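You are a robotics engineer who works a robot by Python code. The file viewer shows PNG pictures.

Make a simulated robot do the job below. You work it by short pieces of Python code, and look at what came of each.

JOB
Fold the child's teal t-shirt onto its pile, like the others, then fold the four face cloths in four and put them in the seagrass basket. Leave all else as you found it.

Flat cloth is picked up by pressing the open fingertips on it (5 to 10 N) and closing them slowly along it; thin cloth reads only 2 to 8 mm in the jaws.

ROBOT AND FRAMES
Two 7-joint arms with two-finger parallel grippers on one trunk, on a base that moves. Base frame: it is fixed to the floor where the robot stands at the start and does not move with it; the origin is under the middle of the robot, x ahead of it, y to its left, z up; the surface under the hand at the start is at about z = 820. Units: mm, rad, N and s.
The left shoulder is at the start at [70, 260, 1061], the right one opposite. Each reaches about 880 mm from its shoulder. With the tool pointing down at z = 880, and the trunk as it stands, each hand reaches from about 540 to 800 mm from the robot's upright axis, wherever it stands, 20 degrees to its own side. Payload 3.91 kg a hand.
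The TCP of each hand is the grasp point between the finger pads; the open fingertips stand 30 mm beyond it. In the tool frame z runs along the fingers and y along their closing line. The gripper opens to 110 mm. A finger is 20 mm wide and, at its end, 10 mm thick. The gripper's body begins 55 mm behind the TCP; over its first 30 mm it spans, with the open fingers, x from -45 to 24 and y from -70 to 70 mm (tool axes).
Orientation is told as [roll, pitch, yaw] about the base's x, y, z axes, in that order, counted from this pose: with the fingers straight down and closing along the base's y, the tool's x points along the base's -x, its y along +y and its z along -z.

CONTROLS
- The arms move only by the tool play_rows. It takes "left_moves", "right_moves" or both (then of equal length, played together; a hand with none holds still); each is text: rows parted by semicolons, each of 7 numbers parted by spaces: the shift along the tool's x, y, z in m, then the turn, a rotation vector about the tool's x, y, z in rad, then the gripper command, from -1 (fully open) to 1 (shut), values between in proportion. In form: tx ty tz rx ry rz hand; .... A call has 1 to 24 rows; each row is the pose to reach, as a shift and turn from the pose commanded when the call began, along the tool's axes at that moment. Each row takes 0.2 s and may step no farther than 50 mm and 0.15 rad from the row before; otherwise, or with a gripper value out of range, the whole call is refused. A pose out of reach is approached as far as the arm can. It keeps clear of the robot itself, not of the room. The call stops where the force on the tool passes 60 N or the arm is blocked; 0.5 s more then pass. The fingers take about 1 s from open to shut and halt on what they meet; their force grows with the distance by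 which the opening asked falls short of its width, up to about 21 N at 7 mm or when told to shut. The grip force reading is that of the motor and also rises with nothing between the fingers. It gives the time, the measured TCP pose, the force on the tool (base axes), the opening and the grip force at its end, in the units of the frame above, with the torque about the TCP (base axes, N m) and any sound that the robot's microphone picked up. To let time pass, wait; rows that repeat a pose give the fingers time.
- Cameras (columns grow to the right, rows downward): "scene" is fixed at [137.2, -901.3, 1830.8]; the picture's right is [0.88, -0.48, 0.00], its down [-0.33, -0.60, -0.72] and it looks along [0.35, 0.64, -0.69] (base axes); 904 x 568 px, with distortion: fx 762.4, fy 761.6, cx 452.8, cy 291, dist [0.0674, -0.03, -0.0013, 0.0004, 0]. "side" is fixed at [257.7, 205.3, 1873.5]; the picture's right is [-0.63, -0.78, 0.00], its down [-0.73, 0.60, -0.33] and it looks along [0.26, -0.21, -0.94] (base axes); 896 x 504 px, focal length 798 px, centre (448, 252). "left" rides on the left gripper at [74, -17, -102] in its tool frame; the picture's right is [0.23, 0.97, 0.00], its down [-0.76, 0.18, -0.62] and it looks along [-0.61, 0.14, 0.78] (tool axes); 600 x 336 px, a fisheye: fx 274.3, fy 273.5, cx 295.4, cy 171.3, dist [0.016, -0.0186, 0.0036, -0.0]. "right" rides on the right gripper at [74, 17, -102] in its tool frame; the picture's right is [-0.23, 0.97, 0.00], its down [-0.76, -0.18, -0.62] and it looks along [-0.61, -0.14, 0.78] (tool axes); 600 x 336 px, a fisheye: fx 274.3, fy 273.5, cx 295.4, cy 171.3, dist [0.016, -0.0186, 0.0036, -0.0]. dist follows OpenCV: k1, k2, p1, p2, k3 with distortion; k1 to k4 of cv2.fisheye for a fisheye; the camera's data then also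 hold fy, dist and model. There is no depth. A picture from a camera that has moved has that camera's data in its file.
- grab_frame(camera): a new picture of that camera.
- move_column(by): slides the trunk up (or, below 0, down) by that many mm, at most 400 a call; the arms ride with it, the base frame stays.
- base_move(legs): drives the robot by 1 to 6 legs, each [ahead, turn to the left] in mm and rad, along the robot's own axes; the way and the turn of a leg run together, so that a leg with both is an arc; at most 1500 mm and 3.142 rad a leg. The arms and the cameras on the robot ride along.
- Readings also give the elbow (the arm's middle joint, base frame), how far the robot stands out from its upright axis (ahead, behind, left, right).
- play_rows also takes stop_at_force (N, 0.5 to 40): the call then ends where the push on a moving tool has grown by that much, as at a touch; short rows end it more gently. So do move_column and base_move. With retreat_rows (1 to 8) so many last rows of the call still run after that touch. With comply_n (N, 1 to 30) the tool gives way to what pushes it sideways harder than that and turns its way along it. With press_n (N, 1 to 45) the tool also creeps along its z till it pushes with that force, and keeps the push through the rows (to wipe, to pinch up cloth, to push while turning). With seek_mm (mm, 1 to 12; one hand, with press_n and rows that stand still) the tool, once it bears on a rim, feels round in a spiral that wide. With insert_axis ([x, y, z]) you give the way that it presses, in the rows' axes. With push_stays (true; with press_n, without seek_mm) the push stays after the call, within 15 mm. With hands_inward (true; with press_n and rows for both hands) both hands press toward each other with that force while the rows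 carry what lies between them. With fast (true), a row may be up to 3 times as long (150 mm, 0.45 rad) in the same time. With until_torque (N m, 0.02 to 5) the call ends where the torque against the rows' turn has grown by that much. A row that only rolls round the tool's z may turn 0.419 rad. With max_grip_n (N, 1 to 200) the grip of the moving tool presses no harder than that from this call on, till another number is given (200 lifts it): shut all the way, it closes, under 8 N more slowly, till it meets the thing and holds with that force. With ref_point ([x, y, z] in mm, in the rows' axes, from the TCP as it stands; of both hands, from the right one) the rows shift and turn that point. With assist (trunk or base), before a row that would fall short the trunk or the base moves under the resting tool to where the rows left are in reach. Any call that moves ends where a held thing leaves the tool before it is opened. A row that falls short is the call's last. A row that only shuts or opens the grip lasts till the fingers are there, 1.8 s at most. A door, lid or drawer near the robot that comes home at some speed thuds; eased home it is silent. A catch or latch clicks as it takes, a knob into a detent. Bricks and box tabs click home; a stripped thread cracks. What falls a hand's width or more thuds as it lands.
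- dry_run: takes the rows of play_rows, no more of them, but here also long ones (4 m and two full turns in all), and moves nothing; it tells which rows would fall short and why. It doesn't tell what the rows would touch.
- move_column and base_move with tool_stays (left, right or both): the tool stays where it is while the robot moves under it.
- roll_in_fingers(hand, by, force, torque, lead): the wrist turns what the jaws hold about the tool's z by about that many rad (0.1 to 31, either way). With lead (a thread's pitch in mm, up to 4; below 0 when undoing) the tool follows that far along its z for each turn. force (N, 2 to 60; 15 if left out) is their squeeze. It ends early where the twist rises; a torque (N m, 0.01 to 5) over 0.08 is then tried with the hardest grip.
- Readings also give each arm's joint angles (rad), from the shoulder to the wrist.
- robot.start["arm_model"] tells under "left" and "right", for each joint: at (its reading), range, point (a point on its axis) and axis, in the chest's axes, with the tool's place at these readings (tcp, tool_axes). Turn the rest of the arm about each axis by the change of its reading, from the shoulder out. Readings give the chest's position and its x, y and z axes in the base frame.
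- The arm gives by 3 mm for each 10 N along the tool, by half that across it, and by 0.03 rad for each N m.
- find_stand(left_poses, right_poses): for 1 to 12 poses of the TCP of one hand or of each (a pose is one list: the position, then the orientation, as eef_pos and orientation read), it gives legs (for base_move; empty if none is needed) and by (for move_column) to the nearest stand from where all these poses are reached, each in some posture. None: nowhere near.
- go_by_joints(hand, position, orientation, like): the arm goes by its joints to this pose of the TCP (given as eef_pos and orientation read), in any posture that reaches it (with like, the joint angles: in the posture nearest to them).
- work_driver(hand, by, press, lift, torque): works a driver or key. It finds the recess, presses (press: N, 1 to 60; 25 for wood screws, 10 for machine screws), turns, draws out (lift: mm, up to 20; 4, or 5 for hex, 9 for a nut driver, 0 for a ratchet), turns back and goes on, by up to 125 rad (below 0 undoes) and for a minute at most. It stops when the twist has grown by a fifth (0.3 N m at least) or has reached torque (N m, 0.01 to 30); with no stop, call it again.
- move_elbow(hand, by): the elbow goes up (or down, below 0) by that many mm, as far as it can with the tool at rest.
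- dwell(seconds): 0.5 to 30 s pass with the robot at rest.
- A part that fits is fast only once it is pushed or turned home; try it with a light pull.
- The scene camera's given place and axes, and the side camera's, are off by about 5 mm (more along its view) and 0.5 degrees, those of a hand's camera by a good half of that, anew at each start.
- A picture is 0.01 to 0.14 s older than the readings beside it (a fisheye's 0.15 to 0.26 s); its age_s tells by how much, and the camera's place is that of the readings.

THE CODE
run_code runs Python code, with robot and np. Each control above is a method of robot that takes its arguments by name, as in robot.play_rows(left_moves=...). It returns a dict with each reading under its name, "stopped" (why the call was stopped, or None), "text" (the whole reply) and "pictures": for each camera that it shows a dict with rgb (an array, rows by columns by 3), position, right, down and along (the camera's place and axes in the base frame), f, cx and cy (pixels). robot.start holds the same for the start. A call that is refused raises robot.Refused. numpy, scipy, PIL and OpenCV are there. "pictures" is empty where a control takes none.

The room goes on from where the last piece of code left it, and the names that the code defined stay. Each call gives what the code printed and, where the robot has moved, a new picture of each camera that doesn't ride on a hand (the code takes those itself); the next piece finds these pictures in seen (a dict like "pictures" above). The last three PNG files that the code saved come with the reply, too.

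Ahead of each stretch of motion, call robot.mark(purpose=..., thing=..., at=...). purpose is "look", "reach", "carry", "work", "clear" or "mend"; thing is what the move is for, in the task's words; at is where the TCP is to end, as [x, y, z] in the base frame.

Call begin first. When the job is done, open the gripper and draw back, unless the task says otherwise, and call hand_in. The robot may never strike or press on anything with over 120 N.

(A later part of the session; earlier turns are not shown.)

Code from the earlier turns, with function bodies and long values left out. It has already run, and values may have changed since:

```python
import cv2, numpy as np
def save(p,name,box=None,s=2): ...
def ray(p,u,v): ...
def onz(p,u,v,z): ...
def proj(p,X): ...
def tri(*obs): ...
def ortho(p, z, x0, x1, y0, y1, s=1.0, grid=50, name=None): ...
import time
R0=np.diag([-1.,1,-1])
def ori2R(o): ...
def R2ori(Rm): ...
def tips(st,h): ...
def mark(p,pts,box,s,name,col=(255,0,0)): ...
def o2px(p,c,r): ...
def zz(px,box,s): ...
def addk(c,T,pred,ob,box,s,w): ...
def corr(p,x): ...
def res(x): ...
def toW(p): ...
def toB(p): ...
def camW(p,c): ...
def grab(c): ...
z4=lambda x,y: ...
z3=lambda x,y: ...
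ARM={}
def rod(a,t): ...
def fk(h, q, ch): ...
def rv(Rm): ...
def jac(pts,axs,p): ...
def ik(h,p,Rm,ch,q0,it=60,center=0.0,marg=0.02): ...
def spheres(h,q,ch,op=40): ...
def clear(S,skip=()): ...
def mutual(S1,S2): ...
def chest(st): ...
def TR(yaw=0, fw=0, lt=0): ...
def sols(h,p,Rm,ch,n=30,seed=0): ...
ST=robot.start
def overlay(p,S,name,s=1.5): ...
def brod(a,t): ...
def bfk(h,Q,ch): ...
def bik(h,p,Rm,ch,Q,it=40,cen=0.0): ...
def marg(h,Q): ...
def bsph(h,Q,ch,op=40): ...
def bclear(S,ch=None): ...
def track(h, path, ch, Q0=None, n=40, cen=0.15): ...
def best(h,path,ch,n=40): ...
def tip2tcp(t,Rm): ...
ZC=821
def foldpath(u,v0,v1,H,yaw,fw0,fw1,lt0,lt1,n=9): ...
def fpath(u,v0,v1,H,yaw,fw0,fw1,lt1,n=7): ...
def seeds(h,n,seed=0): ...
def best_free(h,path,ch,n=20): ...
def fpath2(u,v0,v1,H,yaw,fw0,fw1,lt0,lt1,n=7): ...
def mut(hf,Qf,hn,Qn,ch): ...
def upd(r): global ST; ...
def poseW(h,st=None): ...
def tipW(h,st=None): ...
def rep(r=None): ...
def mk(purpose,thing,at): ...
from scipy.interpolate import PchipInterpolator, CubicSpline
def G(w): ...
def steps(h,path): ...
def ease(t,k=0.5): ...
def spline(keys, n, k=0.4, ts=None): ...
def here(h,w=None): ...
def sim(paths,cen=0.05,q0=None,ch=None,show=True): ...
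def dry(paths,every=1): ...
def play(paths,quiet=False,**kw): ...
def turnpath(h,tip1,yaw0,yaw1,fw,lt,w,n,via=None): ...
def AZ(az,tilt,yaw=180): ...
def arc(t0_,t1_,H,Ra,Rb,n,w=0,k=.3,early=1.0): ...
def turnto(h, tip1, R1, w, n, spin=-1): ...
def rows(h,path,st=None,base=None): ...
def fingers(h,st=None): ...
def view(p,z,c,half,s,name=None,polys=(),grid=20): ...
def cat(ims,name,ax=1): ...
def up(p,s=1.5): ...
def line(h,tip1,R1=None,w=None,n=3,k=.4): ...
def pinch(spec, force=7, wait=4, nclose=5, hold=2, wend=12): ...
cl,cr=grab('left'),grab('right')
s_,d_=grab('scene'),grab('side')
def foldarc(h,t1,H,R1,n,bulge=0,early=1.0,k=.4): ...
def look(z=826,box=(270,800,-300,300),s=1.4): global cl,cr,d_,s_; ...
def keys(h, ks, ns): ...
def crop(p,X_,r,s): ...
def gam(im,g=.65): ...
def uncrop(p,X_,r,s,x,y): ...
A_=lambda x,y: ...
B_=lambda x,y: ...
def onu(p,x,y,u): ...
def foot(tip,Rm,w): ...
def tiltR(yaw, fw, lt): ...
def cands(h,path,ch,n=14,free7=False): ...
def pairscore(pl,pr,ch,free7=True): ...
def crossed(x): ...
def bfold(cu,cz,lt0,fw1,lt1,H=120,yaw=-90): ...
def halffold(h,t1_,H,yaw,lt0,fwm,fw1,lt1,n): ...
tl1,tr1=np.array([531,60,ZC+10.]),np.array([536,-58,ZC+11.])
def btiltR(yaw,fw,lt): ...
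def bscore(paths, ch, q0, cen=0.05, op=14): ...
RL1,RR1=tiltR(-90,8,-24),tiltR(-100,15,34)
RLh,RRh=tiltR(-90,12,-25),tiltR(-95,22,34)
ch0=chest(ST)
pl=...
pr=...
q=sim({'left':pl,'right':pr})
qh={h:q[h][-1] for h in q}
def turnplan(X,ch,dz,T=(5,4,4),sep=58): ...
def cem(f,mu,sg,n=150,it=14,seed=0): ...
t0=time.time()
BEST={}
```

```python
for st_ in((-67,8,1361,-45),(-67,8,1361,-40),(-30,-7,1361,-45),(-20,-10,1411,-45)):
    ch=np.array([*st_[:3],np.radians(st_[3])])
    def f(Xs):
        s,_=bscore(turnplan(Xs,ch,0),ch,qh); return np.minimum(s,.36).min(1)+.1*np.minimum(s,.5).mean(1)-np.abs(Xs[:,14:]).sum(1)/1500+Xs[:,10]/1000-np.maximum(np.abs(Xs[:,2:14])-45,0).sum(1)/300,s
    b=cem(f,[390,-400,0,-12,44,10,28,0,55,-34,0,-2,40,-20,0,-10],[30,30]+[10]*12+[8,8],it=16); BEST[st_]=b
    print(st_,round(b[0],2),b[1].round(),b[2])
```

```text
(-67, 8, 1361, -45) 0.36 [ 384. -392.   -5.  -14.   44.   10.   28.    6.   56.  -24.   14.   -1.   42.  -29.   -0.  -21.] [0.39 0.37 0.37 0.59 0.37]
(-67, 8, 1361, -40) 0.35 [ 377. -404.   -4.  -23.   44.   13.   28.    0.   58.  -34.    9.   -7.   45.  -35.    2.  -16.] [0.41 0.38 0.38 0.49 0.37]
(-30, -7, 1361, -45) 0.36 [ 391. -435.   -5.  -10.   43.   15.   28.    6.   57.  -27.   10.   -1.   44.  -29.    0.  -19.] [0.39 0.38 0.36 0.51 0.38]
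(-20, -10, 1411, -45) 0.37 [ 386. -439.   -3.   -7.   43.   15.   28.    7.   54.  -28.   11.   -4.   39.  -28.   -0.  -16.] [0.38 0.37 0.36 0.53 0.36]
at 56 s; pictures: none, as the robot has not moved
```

```python
tl1,tr1=np.array([528,61,ZC+20.]),np.array([532,-58,ZC+21.])
mk('reach','teal t-shirt',tr1+[-6,-16,14])
play({'left':line('left',tl1,RL1,38,4),'right':line('right',tr1,RR1,38,4)})
r=pinch({'left':1,'right':1},force=6,wait=6,wend=14); look(z=835)
```

```text
t 57.8 stopped None chest [ -67.2    7.4 1360. ] 0.0
  left tip [527.8  60.7 840.9] z [ 0.12 -0.4  -0.91] y [0.99 0.02 0.12] op 36.9 gf 0.1 F [ 0.9 -0.   0.7] q [ 1.04  0.25 -1.41  1.05 -0.95 -0.19  0.57] (73, 'counter/finger')
  right tip [532.2 -57.9 842.4] z [ 0.22  0.55 -0.81] y [ 0.97 -0.21  0.12] op 39.5 gf 0.0 F [ 0.3 -0.1 -0.1] q [ 1.11  0.39 -1.74  1.22 -0.52 -0.01 -2.26] (50, 'pile/body')
t 61.0 stopped None chest [ -68.5    7.5 1360.1] 0.0
  left tip [545.   55.2 831. ] z [ 0.12 -0.4  -0.91] y [0.99 0.02 0.13] op 5.1 gf 5.4 F [0.3 0.2 4.3] q [ 1.05  0.18 -1.43  0.89 -0.92 -0.13  0.5 ] (63, 'counter/finger')
  right tip [552.  -51.8 833.6] z [ 0.22  0.55 -0.81] y [ 0.97 -0.21  0.12] op 4.7 gf 21.5 F [-0.8 -0.3  4.3] q [ 1.11  0.32 -1.75  1.08 -0.51  0.07 -2.28] (52, 'pile/body')
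at 61 s; pictures: scene, side, a.png, b.png
```

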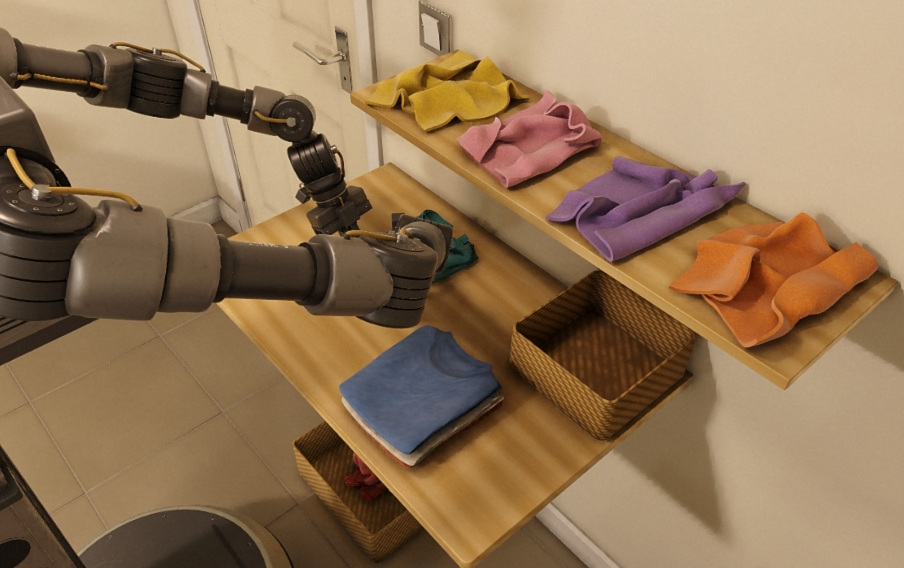

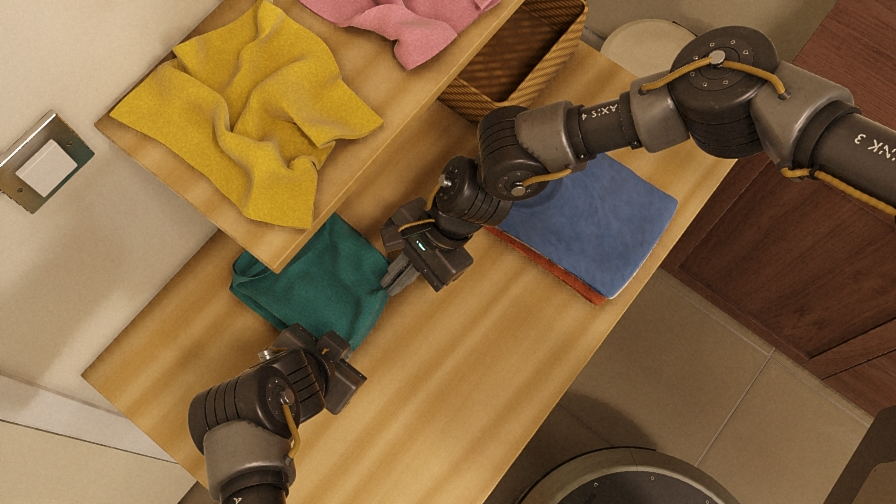

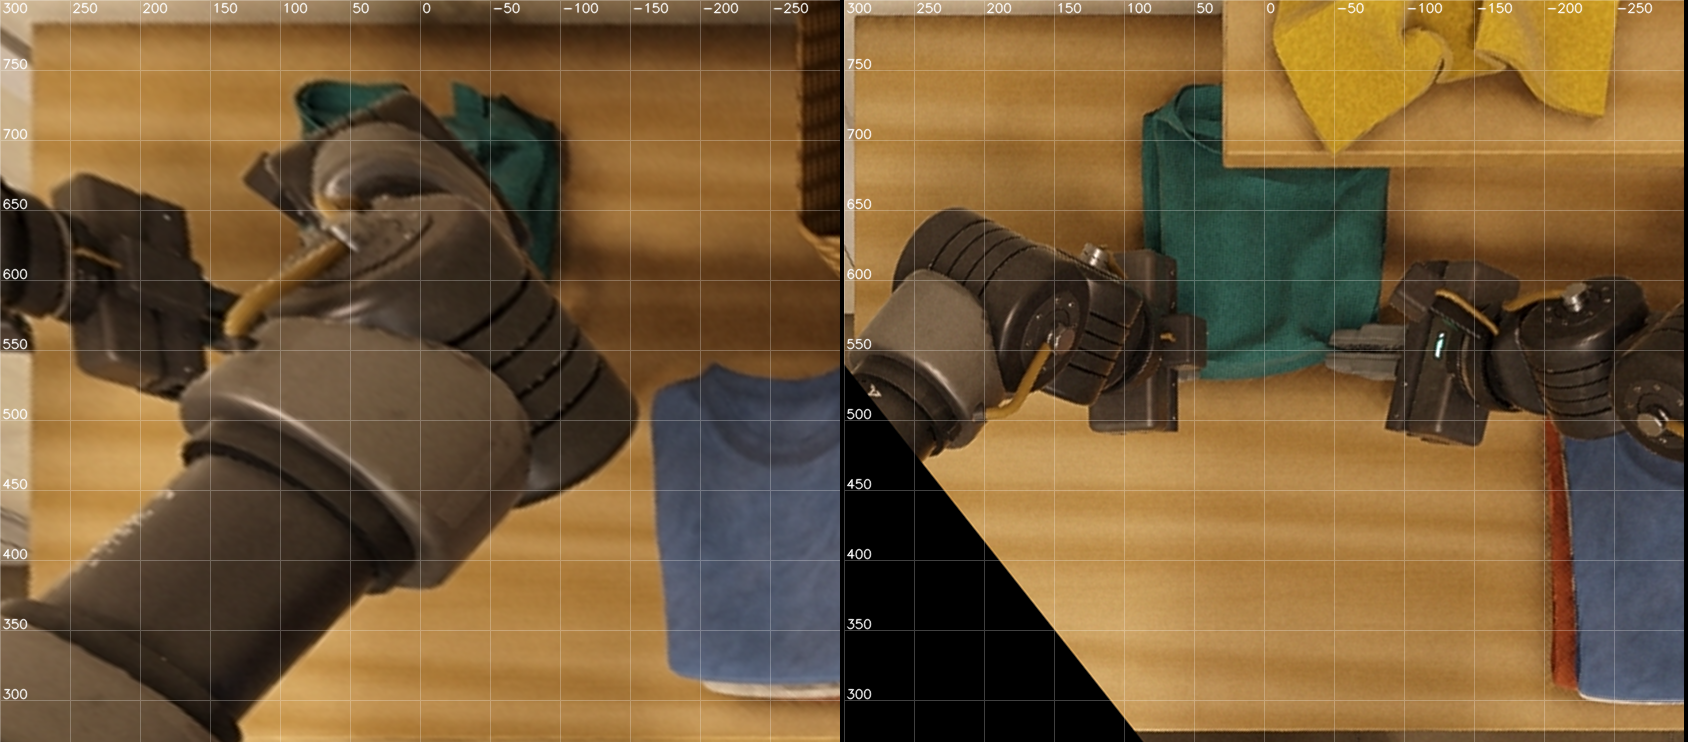

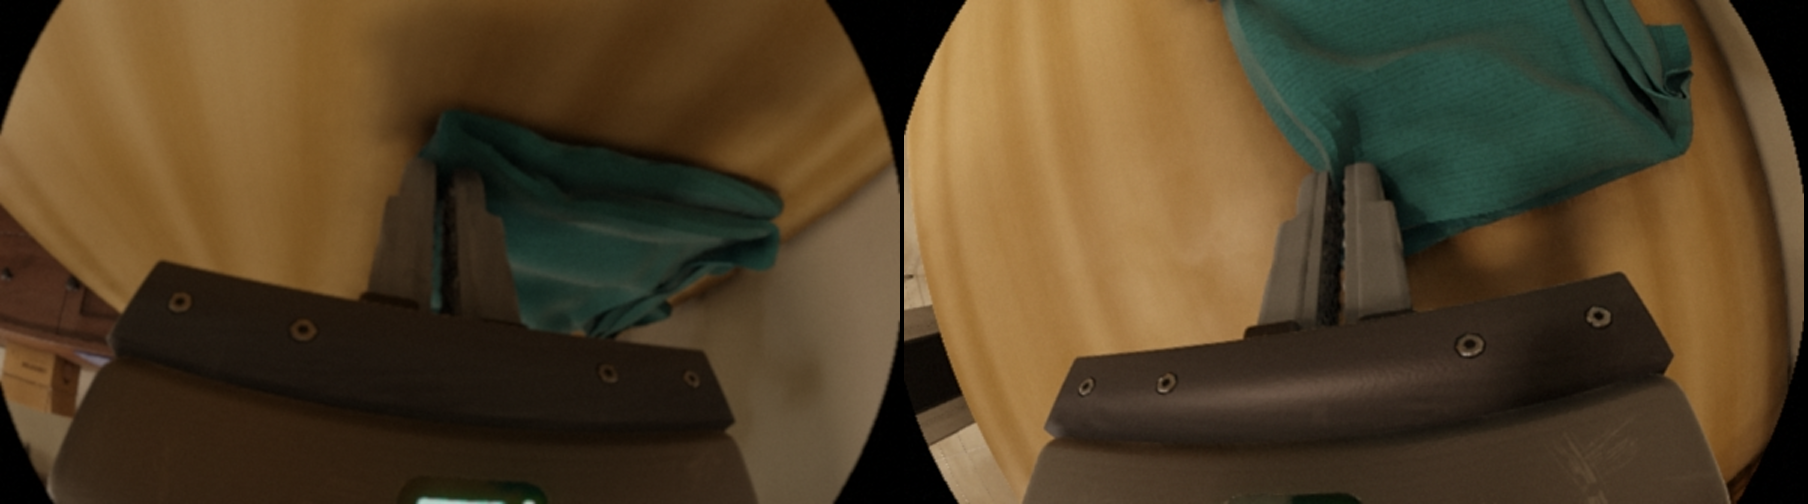

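```python
pl=spline([here('left',0),(np.array([485,59,950.]),tiltR(-90,18,-25),0),(np.array([420,59,1112.]),RLh,0)],16,k=.7)
pr=spline([here('right',0),(np.array([485,-58,950.]),tiltR(-97,26,34),0),(np.array([420,-58,1112.]),RRh,0)],16,k=.7)
print(steps('left',pl),steps('right',pr)); q=sim({'left':pl,'right':pr}); dry({'left':pl,'right':pr})
mk('carry','teal t-shirt',[410,-74,1135])
r=play({'left':pl,'right':pr}); look(z=835)
```

```text
(np.float64(25.8), np.float64(0.031)) (np.float64(25.8), np.float64(0.036))
left end q [ 1.53  0.48 -1.43  2.07 -1.26 -0.18  1.56] margin 0.18 at 12 clear 65.0 9 (65, 'shelf/body') err 0.0 at 11
right end q [ 1.58  0.63 -1.63  2.22 -0.93 -0.36 -1.59] margin 0.3 at 15 clear 54.0 0 (54, 'pile/body') err 0.0 at 15
 mutual (108, 'body/cam')
dry: every row is in reach
t 64.7 stopped None chest [ -67.3    7.5 1360.5] 0.0
  left tip [ 421.    58.3 1111.5] z [ 0.19 -0.41 -0.89] y [0.98 0.05 0.19] op 4.5 gf 3.6 F [ 0.8 -1.4  0.6] q [ 1.55  0.48 -1.46  2.07 -1.24 -0.18  1.57] (96, 'shelf/body')
  right tip [ 421.   -56.7 1108.9] z [ 0.32  0.53 -0.79] y [ 0.95 -0.17  0.27] op 4.4 gf 21.2 F [ 0.5  1.1 -0.5] q [ 1.56  0.62 -1.61  2.22 -0.95 -0.36 -1.58] (102, 'shelf/body')
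at 66 s; pictures: scene, side, a.png, b.png
```

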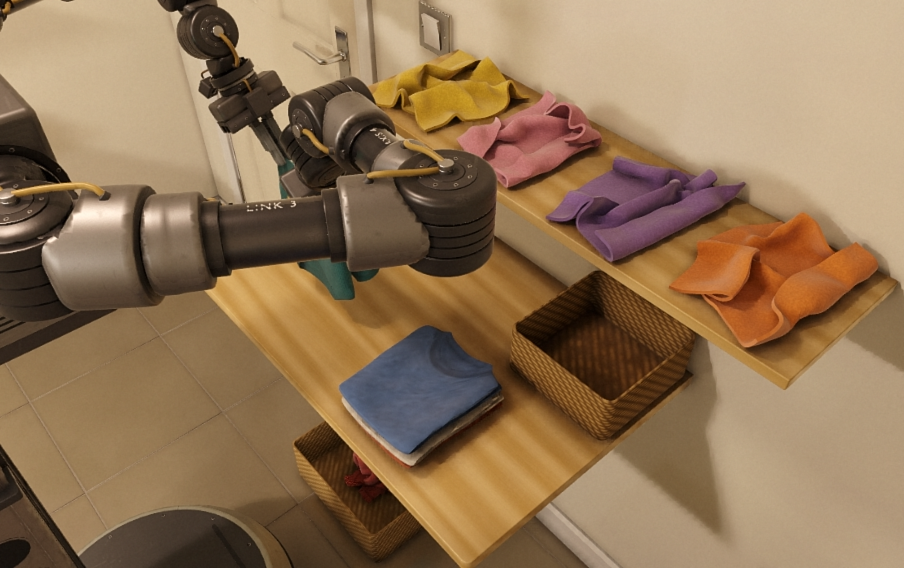

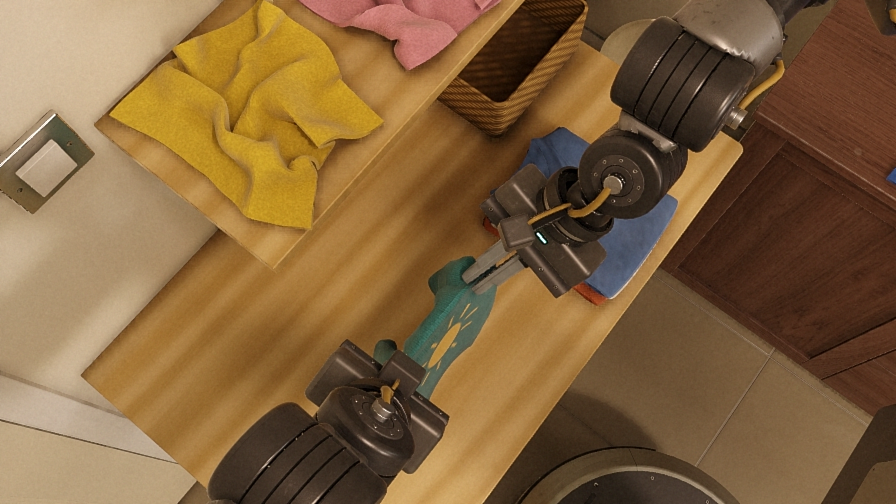

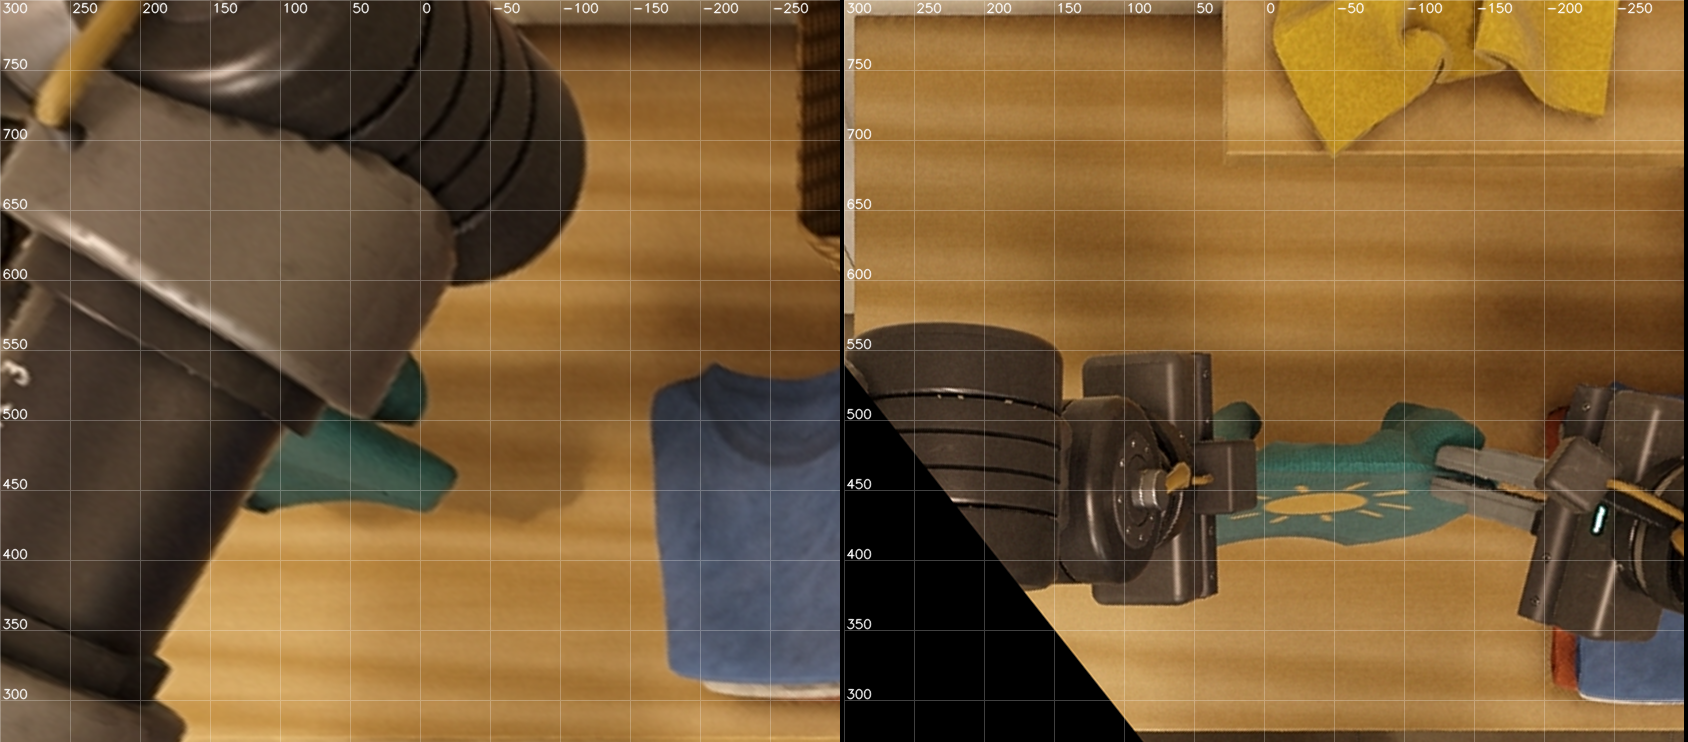

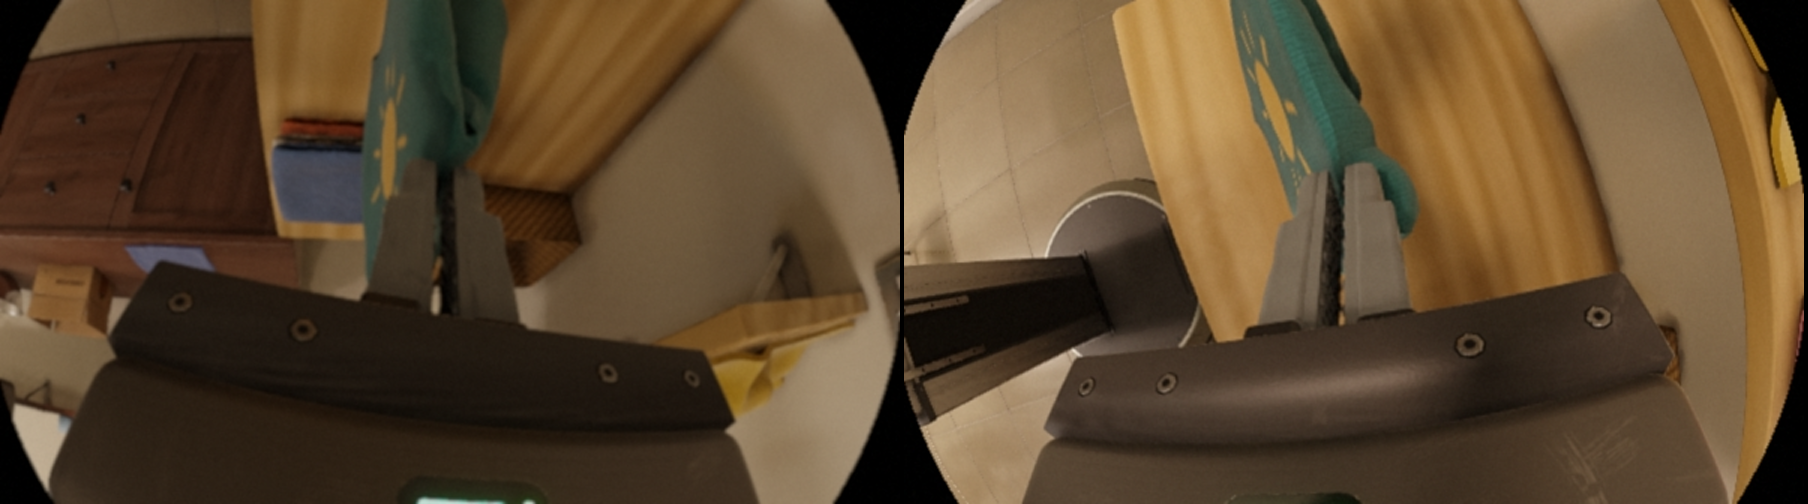

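```python
mk('carry','teal t-shirt',[270,-390,1135])
r=upd(robot.base_move(legs=[[0,-np.radians(45)]])); rep()
ch=chest(ST); qh={h:np.array(ST[h+'_joint angles']) for h in ARM}
def turnplan(X,T=(5,4,4),sep=56.5,zf=898,uf=322,z2=1098,u2=508):
    N=len(X); hd=np.degrees(ch[3]); c0=(tipW('left')+tipW('right'))/2
    def f0(Rm):
        z=Rm[:,2]; return np.degrees(np.arctan2(z[:2],-z[2]))
    K=np.zeros((N,4,10))
    K[:,0]=[*c0,hd,*f0(poseW('left')[1]),*f0(poseW('right')[1]),-90+hd,-95+hd]
    K[:,1,:2]=X[:,:2];K[:,1,2]=1115;K[:,1,3]=-120;K[:,1,4:8]=X[:,2:6];K[:,1,8:]=(-210,-215)
    K[:,2,:4]=[u2,-294,z2,-180];K[:,2,4:8]=X[:,6:10];K[:,2,8:]=-270+X[:,14:16]
    K[:,3,:4]=[uf,-294,zf,-180];K[:,3,4:8]=X[:,10:14];K[:,3,8:]=-270+X[:,14:16]
    ts=np.r_[0,np.cumsum(T)]; Z=PchipInterpolator(ts,K,axis=1)(np.arange(1,ts[-1]+1)); out={}
    for h,s,i,j in(('left',1,4,8),('right',-1,6,9)):
        ph=np.radians(Z[...,3]); P=Z[...,:3]+s*sep*np.stack([-np.sin(ph),np.cos(ph),0*ph],-1)
        out[h]=(P,btiltR(Z[...,j].ravel(),Z[...,i].ravel(),Z[...,i+1].ravel()).reshape(N,-1,3,3))
    return out
def f(Xs):
    s,_=bscore(turnplan(Xs),ch,qh); return np.minimum(s,.36).min(1)+.1*np.minimum(s,.5).mean(1)-np.abs(Xs[:,14:]).sum(1)/1000+Xs[:,10]/1000-np.maximum(np.abs(Xs[:,2:14])-45,0).sum(1)/300-np.abs(Xs[:,1]+330)/3000,s
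b=cem(f,BEST[(-67,8,1361,-45)][1],[20,30]+[7]*12+[6,6],it=18,n=200); print(b)
def topaths(pl_,i=0): return {h:[(P[i,t],Rm[i,t],0) for t in range(P.shape[1])] for h,(P,Rm) in pl_.items()}
pp=topaths(turnplan(b[1][None],T=(9,8,7))); sim(pp); dry(pp)
look(z=876,box=(200,700,-600,-50))
```

```text
t 68.8 stopped None chest [ -66.8    8.1 1360.5] -44.8
  left tip [ 315.2 -300.7 1110.8] z [-0.16 -0.43 -0.89] y [ 0.73 -0.66  0.19] op 4.4 gf 4.0 F [-0.  -1.4  0.4] q [ 1.54  0.48 -1.46  2.07 -1.23 -0.18  1.56] (95, 'shelf/elbow')
  right tip [ 233.5 -382.  1108.8] z [ 0.6   0.15 -0.79] y [ 0.55 -0.79  0.27] op 4.3 gf 21.1 F [ 0.8  0.3 -0.9] q [ 1.56  0.62 -1.61  2.22 -0.95 -0.37 -1.58] (297, 'pile/finger')
(np.float64(0.35647500744844923), array([ 385.02, -328.93,   -7.21,  -12.32,   44.76,   11.64,   25.34,    7.1 ,   57.29,  -24.99,   16.11,   -5.89,   44.95,  -34.06,   -0.62,  -18.13]), array([0.42, 0.37, 0.36, 0.6 , 0.38]))
left end q [ 1.52 -0.18 -2.23  1.41 -1.06 -0.21 -0.74] margin 0.18 at 16 clear 37.0 16 (37, 'shelf/body') err 0.0 at 16
right end q [ 0.89 -0.08 -1.77  1.63 -0.83 -1.56  0.63] margin 0.18 at 17 clear 61.0 23 (53, 'pile/finger') err 0.0 at 13
 mutual (38, 'body/cam')
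dry: every row is in reach
at 70 s; pictures: scene, side, a.png, b.png
```

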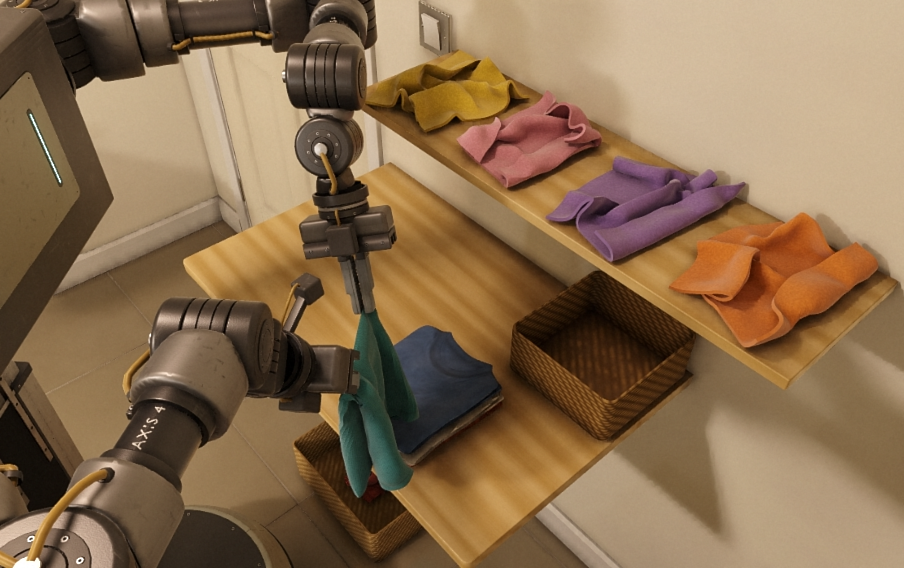

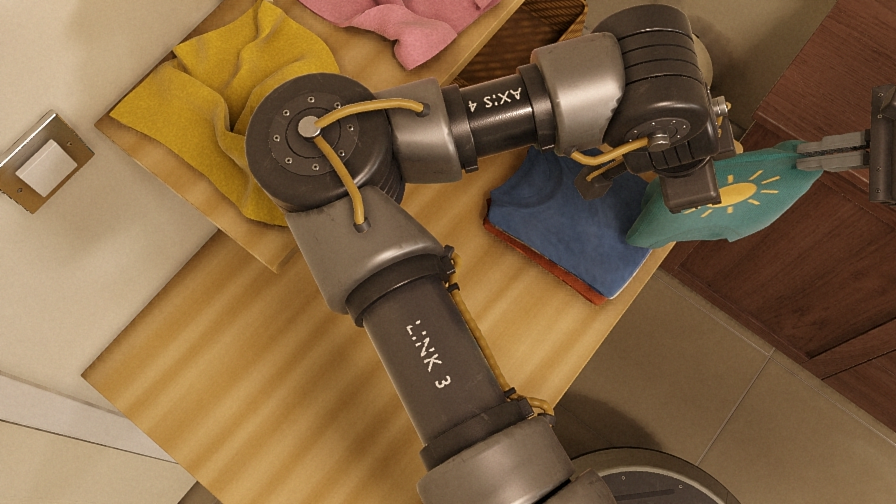

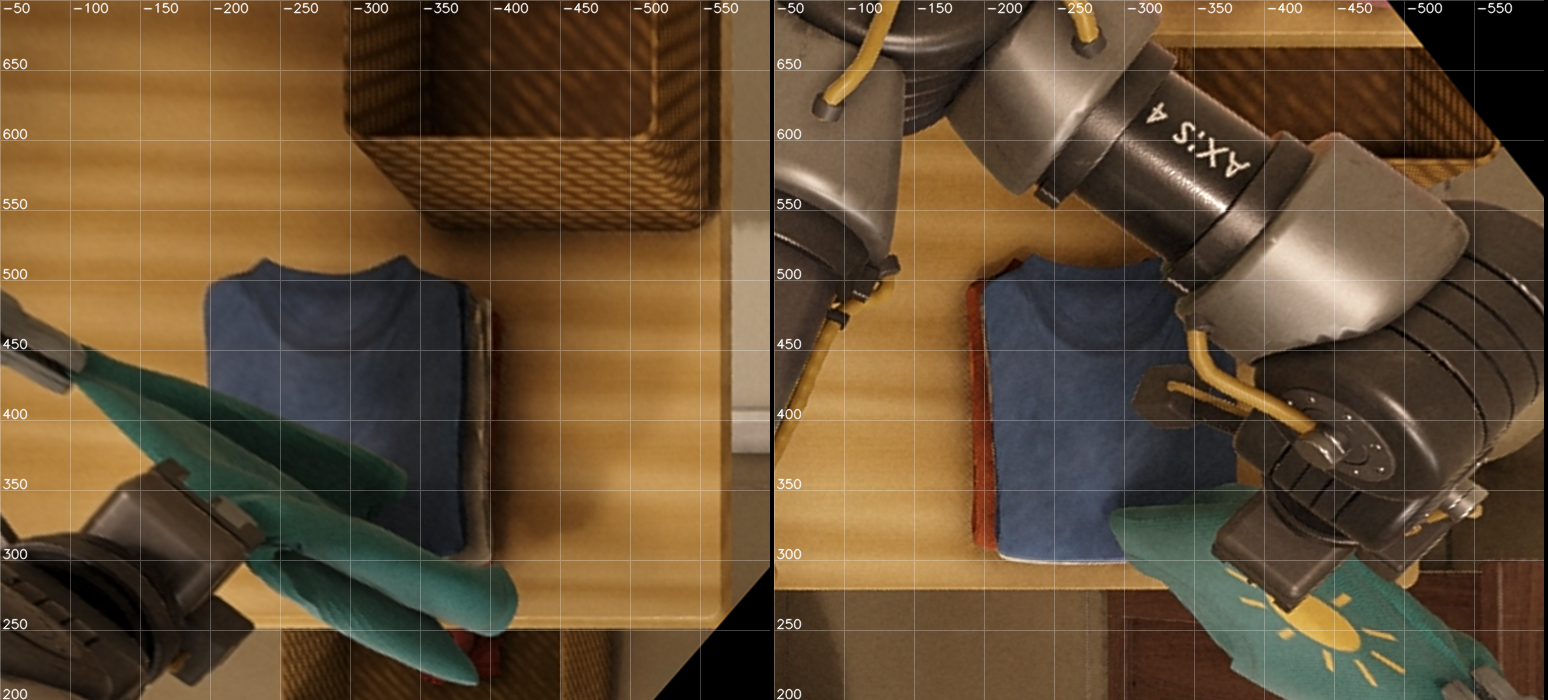

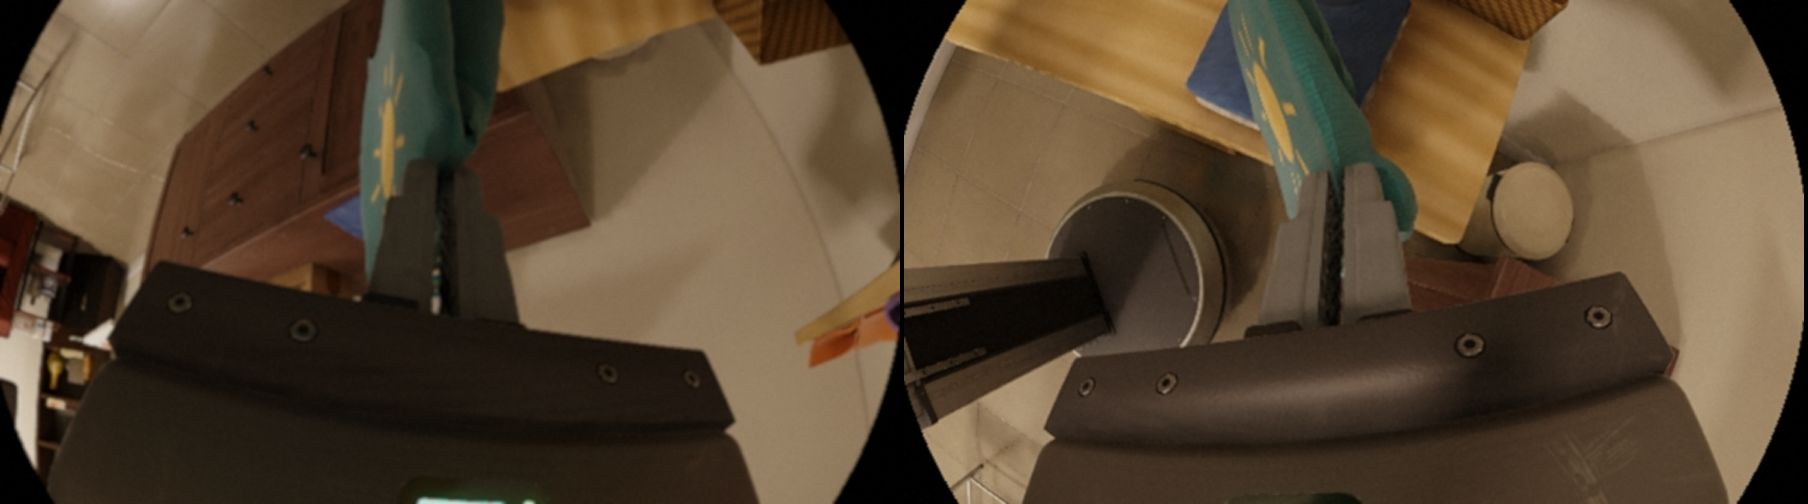

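```python
cat([gam(crop(s_,[275,-340,1000],120,3.5)),gam(crop(d_,[275,-340,1000],120,3.5))],'a.png')
def onplane(p,x,y,p0,n):
    o,d=ray(p,x,y); return o+d*((np.array(p0)-o)@n)/(d@n)
e1=(tipW('left')-tipW('right')); e1[2]=0; e1/=np.linalg.norm(e1); n1=np.array([e1[1],-e1[0],0]); c0=(tipW('left')+tipW('right'))/2
for nm,px,s in(('collar R',(358,497),-55),('hem R',(400,489),-78),('hem L',(412,421),78)):
    X_=onplane(s_,*px,c0+e1*s,e1)-c0; print(nm,'out',X_@n1,'down',X_[2])
for u2 in(530,548):
    def f(Xs):
        s,_=bscore(turnplan(Xs,u2=u2,z2=1090),ch,qh); return np.minimum(s,.3).min(1)+.1*np.minimum(s,.5).mean(1)-np.abs(Xs[:,14:]).sum(1)/3000+Xs[:,10]/2000-np.maximum(np.abs(Xs[:,2:14])-60,0).sum(1)/500-np.abs(Xs[:,1]+330)/3000,s
    bb=cem(f,[385,-329,-7,-12,45,12,42,12,68,-25,16,-6,45,-34,0,-18],[20,30,7,7,7,7,12,15,8,15,7,7,7,7,20,15],it=25,n=250); print(u2,bb); BEST[u2]=bb
```

```text
collar R out -16.63474548558485 down -274.74583143670156
hem R out 50.77186479652258 down -208.53904257348017
hem L out 48.38205332052225 down -265.72573023844757
530 (np.float64(0.3413129414536134), array([ 374.77, -329.88,   -4.88,  -12.88,   59.37,   14.89,   36.96,    3.87,   59.91,  -31.31,   20.88,   -8.53,   46.56,  -33.23,   -0.21,  -18.39]), array([0.38, 0.33, 0.34, 0.62, 0.3 ]))
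548 (np.float64(0.3338159866527366), array([ 390.84, -330.18,   -4.78,  -12.08,   57.71,   11.05,   46.14,   -0.01,   60.18,  -26.96,   21.64,   -7.88,   49.31,  -26.  ,   -0.02,  -34.63]), array([0.34, 0.31, 0.31, 0.48, 0.3 ]))
at 70 s; pictures: a.png
```

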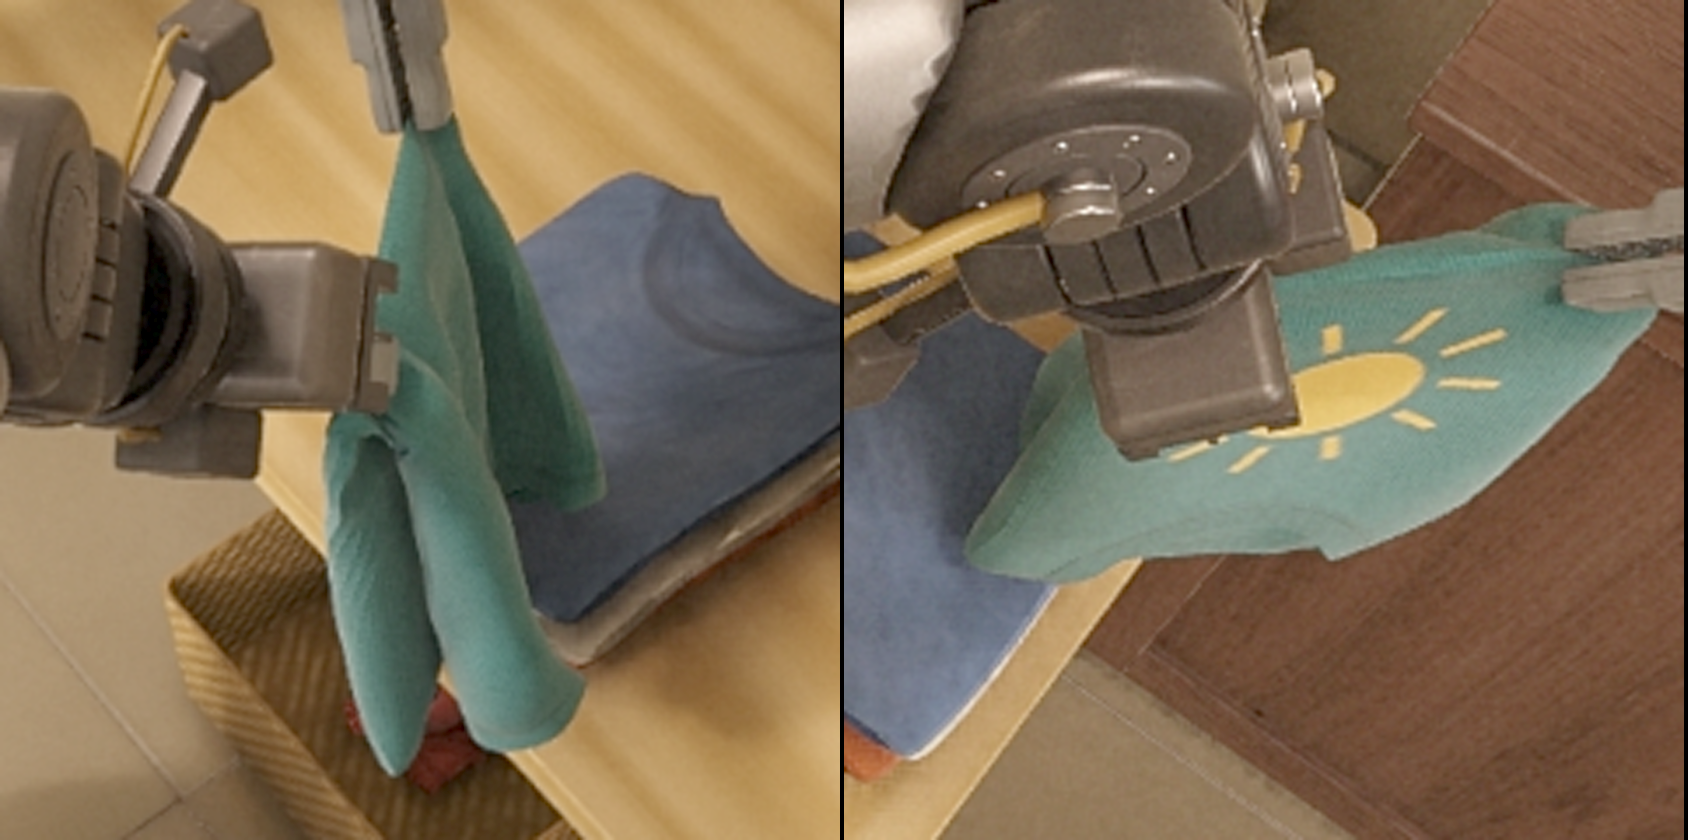

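```python
Xb=BEST[548][1]
full=topaths(turnplan(Xb[None],T=(9,8,7),u2=548,z2=1096,sep=56)); sim(full); dry(full)
P_=turnplan(Xb[None],T=(120,110,70),u2=548,z2=1096,sep=56)
idx=np.round(ease(np.arange(1,24)/23,.5)*230).astype(int)-1
pp={h:[(P[0,t],Rm[0,t],0) for t in idx] for h,(P,Rm) in P_.items()}
print([steps(h,pp[h]) for h in pp]); sim(pp); dry(pp)
```

```text
left end q [ 1.5  -0.21 -2.22  1.42 -1.14 -0.32 -0.67] margin 0.16 at 16 clear 33.0 16 (33, 'shelf/body') err 0.0 at 16
right end q [ 1.03  0.01 -2.1   1.75  0.12 -1.4   0.39] margin 0.16 at 16 clear 49.0 16 (49, 'shelf/body') err 0.0 at 23
 mutual (29, 'body/cam')
dry: every row is in reach
[(np.float64(13.8), np.float64(0.213)), (np.float64(32.2), np.float64(0.204))]
left end q [ 1.84 -0.14 -2.39  1.29 -1.3  -0.17 -0.94] margin 0.17 at 20 clear 33.0 22 (33, 'shelf/body') err 0.0 at 21
right end q [ 1.1  -0.24 -1.43  1.29 -0.24 -1.1   0.18] margin 0.16 at 22 clear 49.0 22 (49, 'shelf/body') err 0.0 at 7
 mutual (29, 'body/cam')
dry: every row is in reach
at 70 s; pictures: scene, side
```

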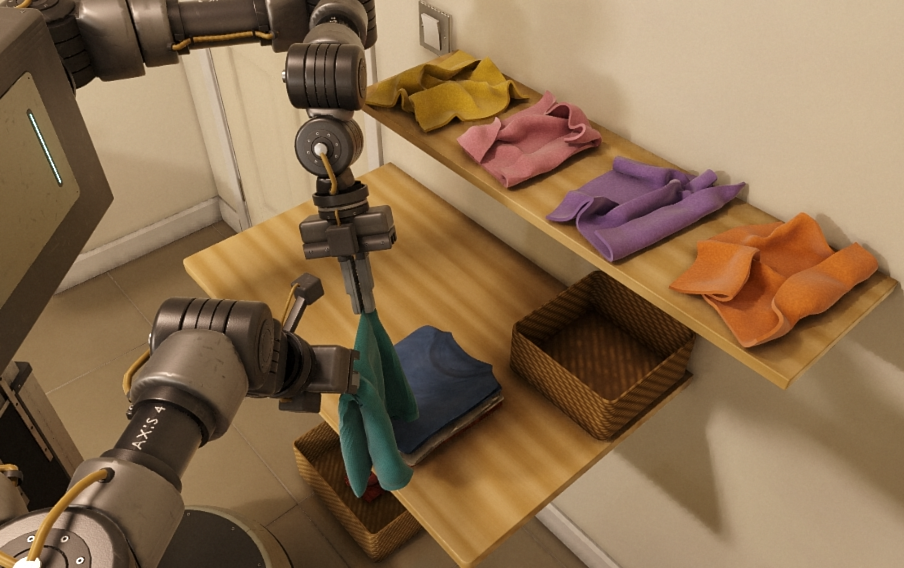

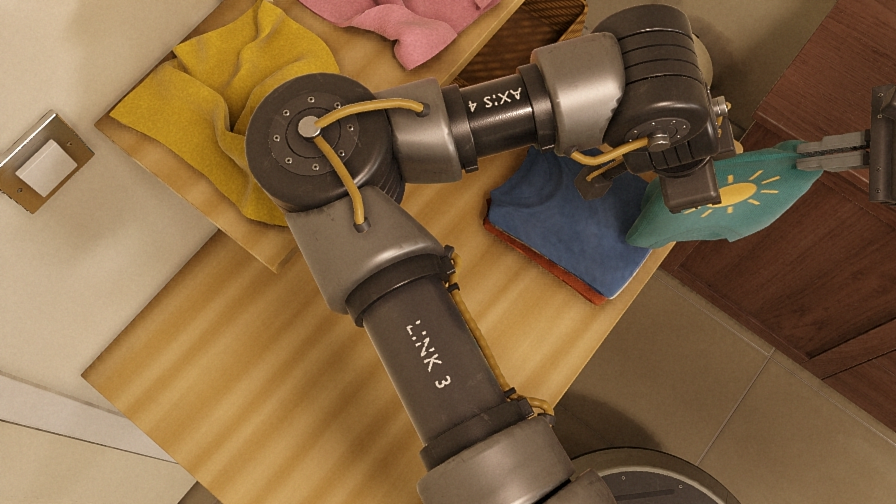

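```python
def retime(dense,md=32.,mr=.135,k=0.0,n=None):
    hs=list(dense); N=len(dense[hs[0]]); ds=np.zeros(N)
    for h in hs:
        p,Rz=poseW(h)
        for i,(t,Rm,w) in enumerate(dense[h]):
            q_=tip2tcp(t,Rm); ds[i]=max(ds[i],np.linalg.norm(q_-p)/md,np.linalg.norm(rv(Rz.T@Rm))/mr); p,Rz=q_,Rm
    S=np.cumsum(ds); n=n or int(np.ceil(S[-1]*(1+k/2)))
    idx=np.minimum(np.searchsorted(S,ease(np.arange(1,n+1)/n,k)*S[-1]),N-1); idx[-1]=N-1
    return {h:[dense[h][i] for i in idx] for h in hs}
P_=turnplan(Xb[None],T=(600,550,70),u2=548,z2=1096,sep=56)
dense={h:[(P[0,t],Rm[0,t],0) for t in range(1150)] for h,(P,Rm) in P_.items()}
pp=retime(dense,n=24,k=.15); print([steps(h,pp[h]) for h in pp]); sim(pp); dry(pp)
if max(steps(h,pp[h])[1] for h in pp)<.149:
    mk('carry','teal t-shirt',[525,-294,1115])
    r=play(pp); look(z=876,box=(250,700,-550,-50),s=1.6)
```

```text
[(np.float64(13.1), np.float64(0.127)), (np.float64(19.4), np.float64(0.13))]
left end q [ 1.85 -0.15 -2.41  1.29 -1.27 -0.15 -0.93] margin 0.15 at 23 clear 33.0 23 (33, 'shelf/body') err 0.0 at 23
right end q [ 1.1  -0.24 -1.43  1.29 -0.24 -1.1   0.18] margin 0.16 at 23 clear 49.0 23 (49, 'shelf/body') err 0.0 at 17
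 mutual (29, 'body/cam')
dry: every row is in reach
t 76.0 stopped None chest [ -67.5    7.6 1361.2] -44.8
  left tip [ 547.4 -350.3 1095.8] z [ 0.72 -0.   -0.69] y [-0.69 -0.   -0.72] op 2.5 gf 21.2 F [-0.9  0.8 -1. ] q [ 1.83 -0.13 -2.37  1.28 -1.31 -0.18 -0.94] (34, 'shelf/body')
  right tip [ 547.4 -238.8 1096.4] z [ 0.84 -0.25 -0.48] y [-0.35  0.43 -0.83] op 3.6 gf 21.0 F [-0.1 -0.8 -0.8] q [ 1.09 -0.24 -1.42  1.29 -0.2  -1.11  0.13] (50, 'shelf/body')
at 77 s; pictures: scene, side, a.png, b.png
```

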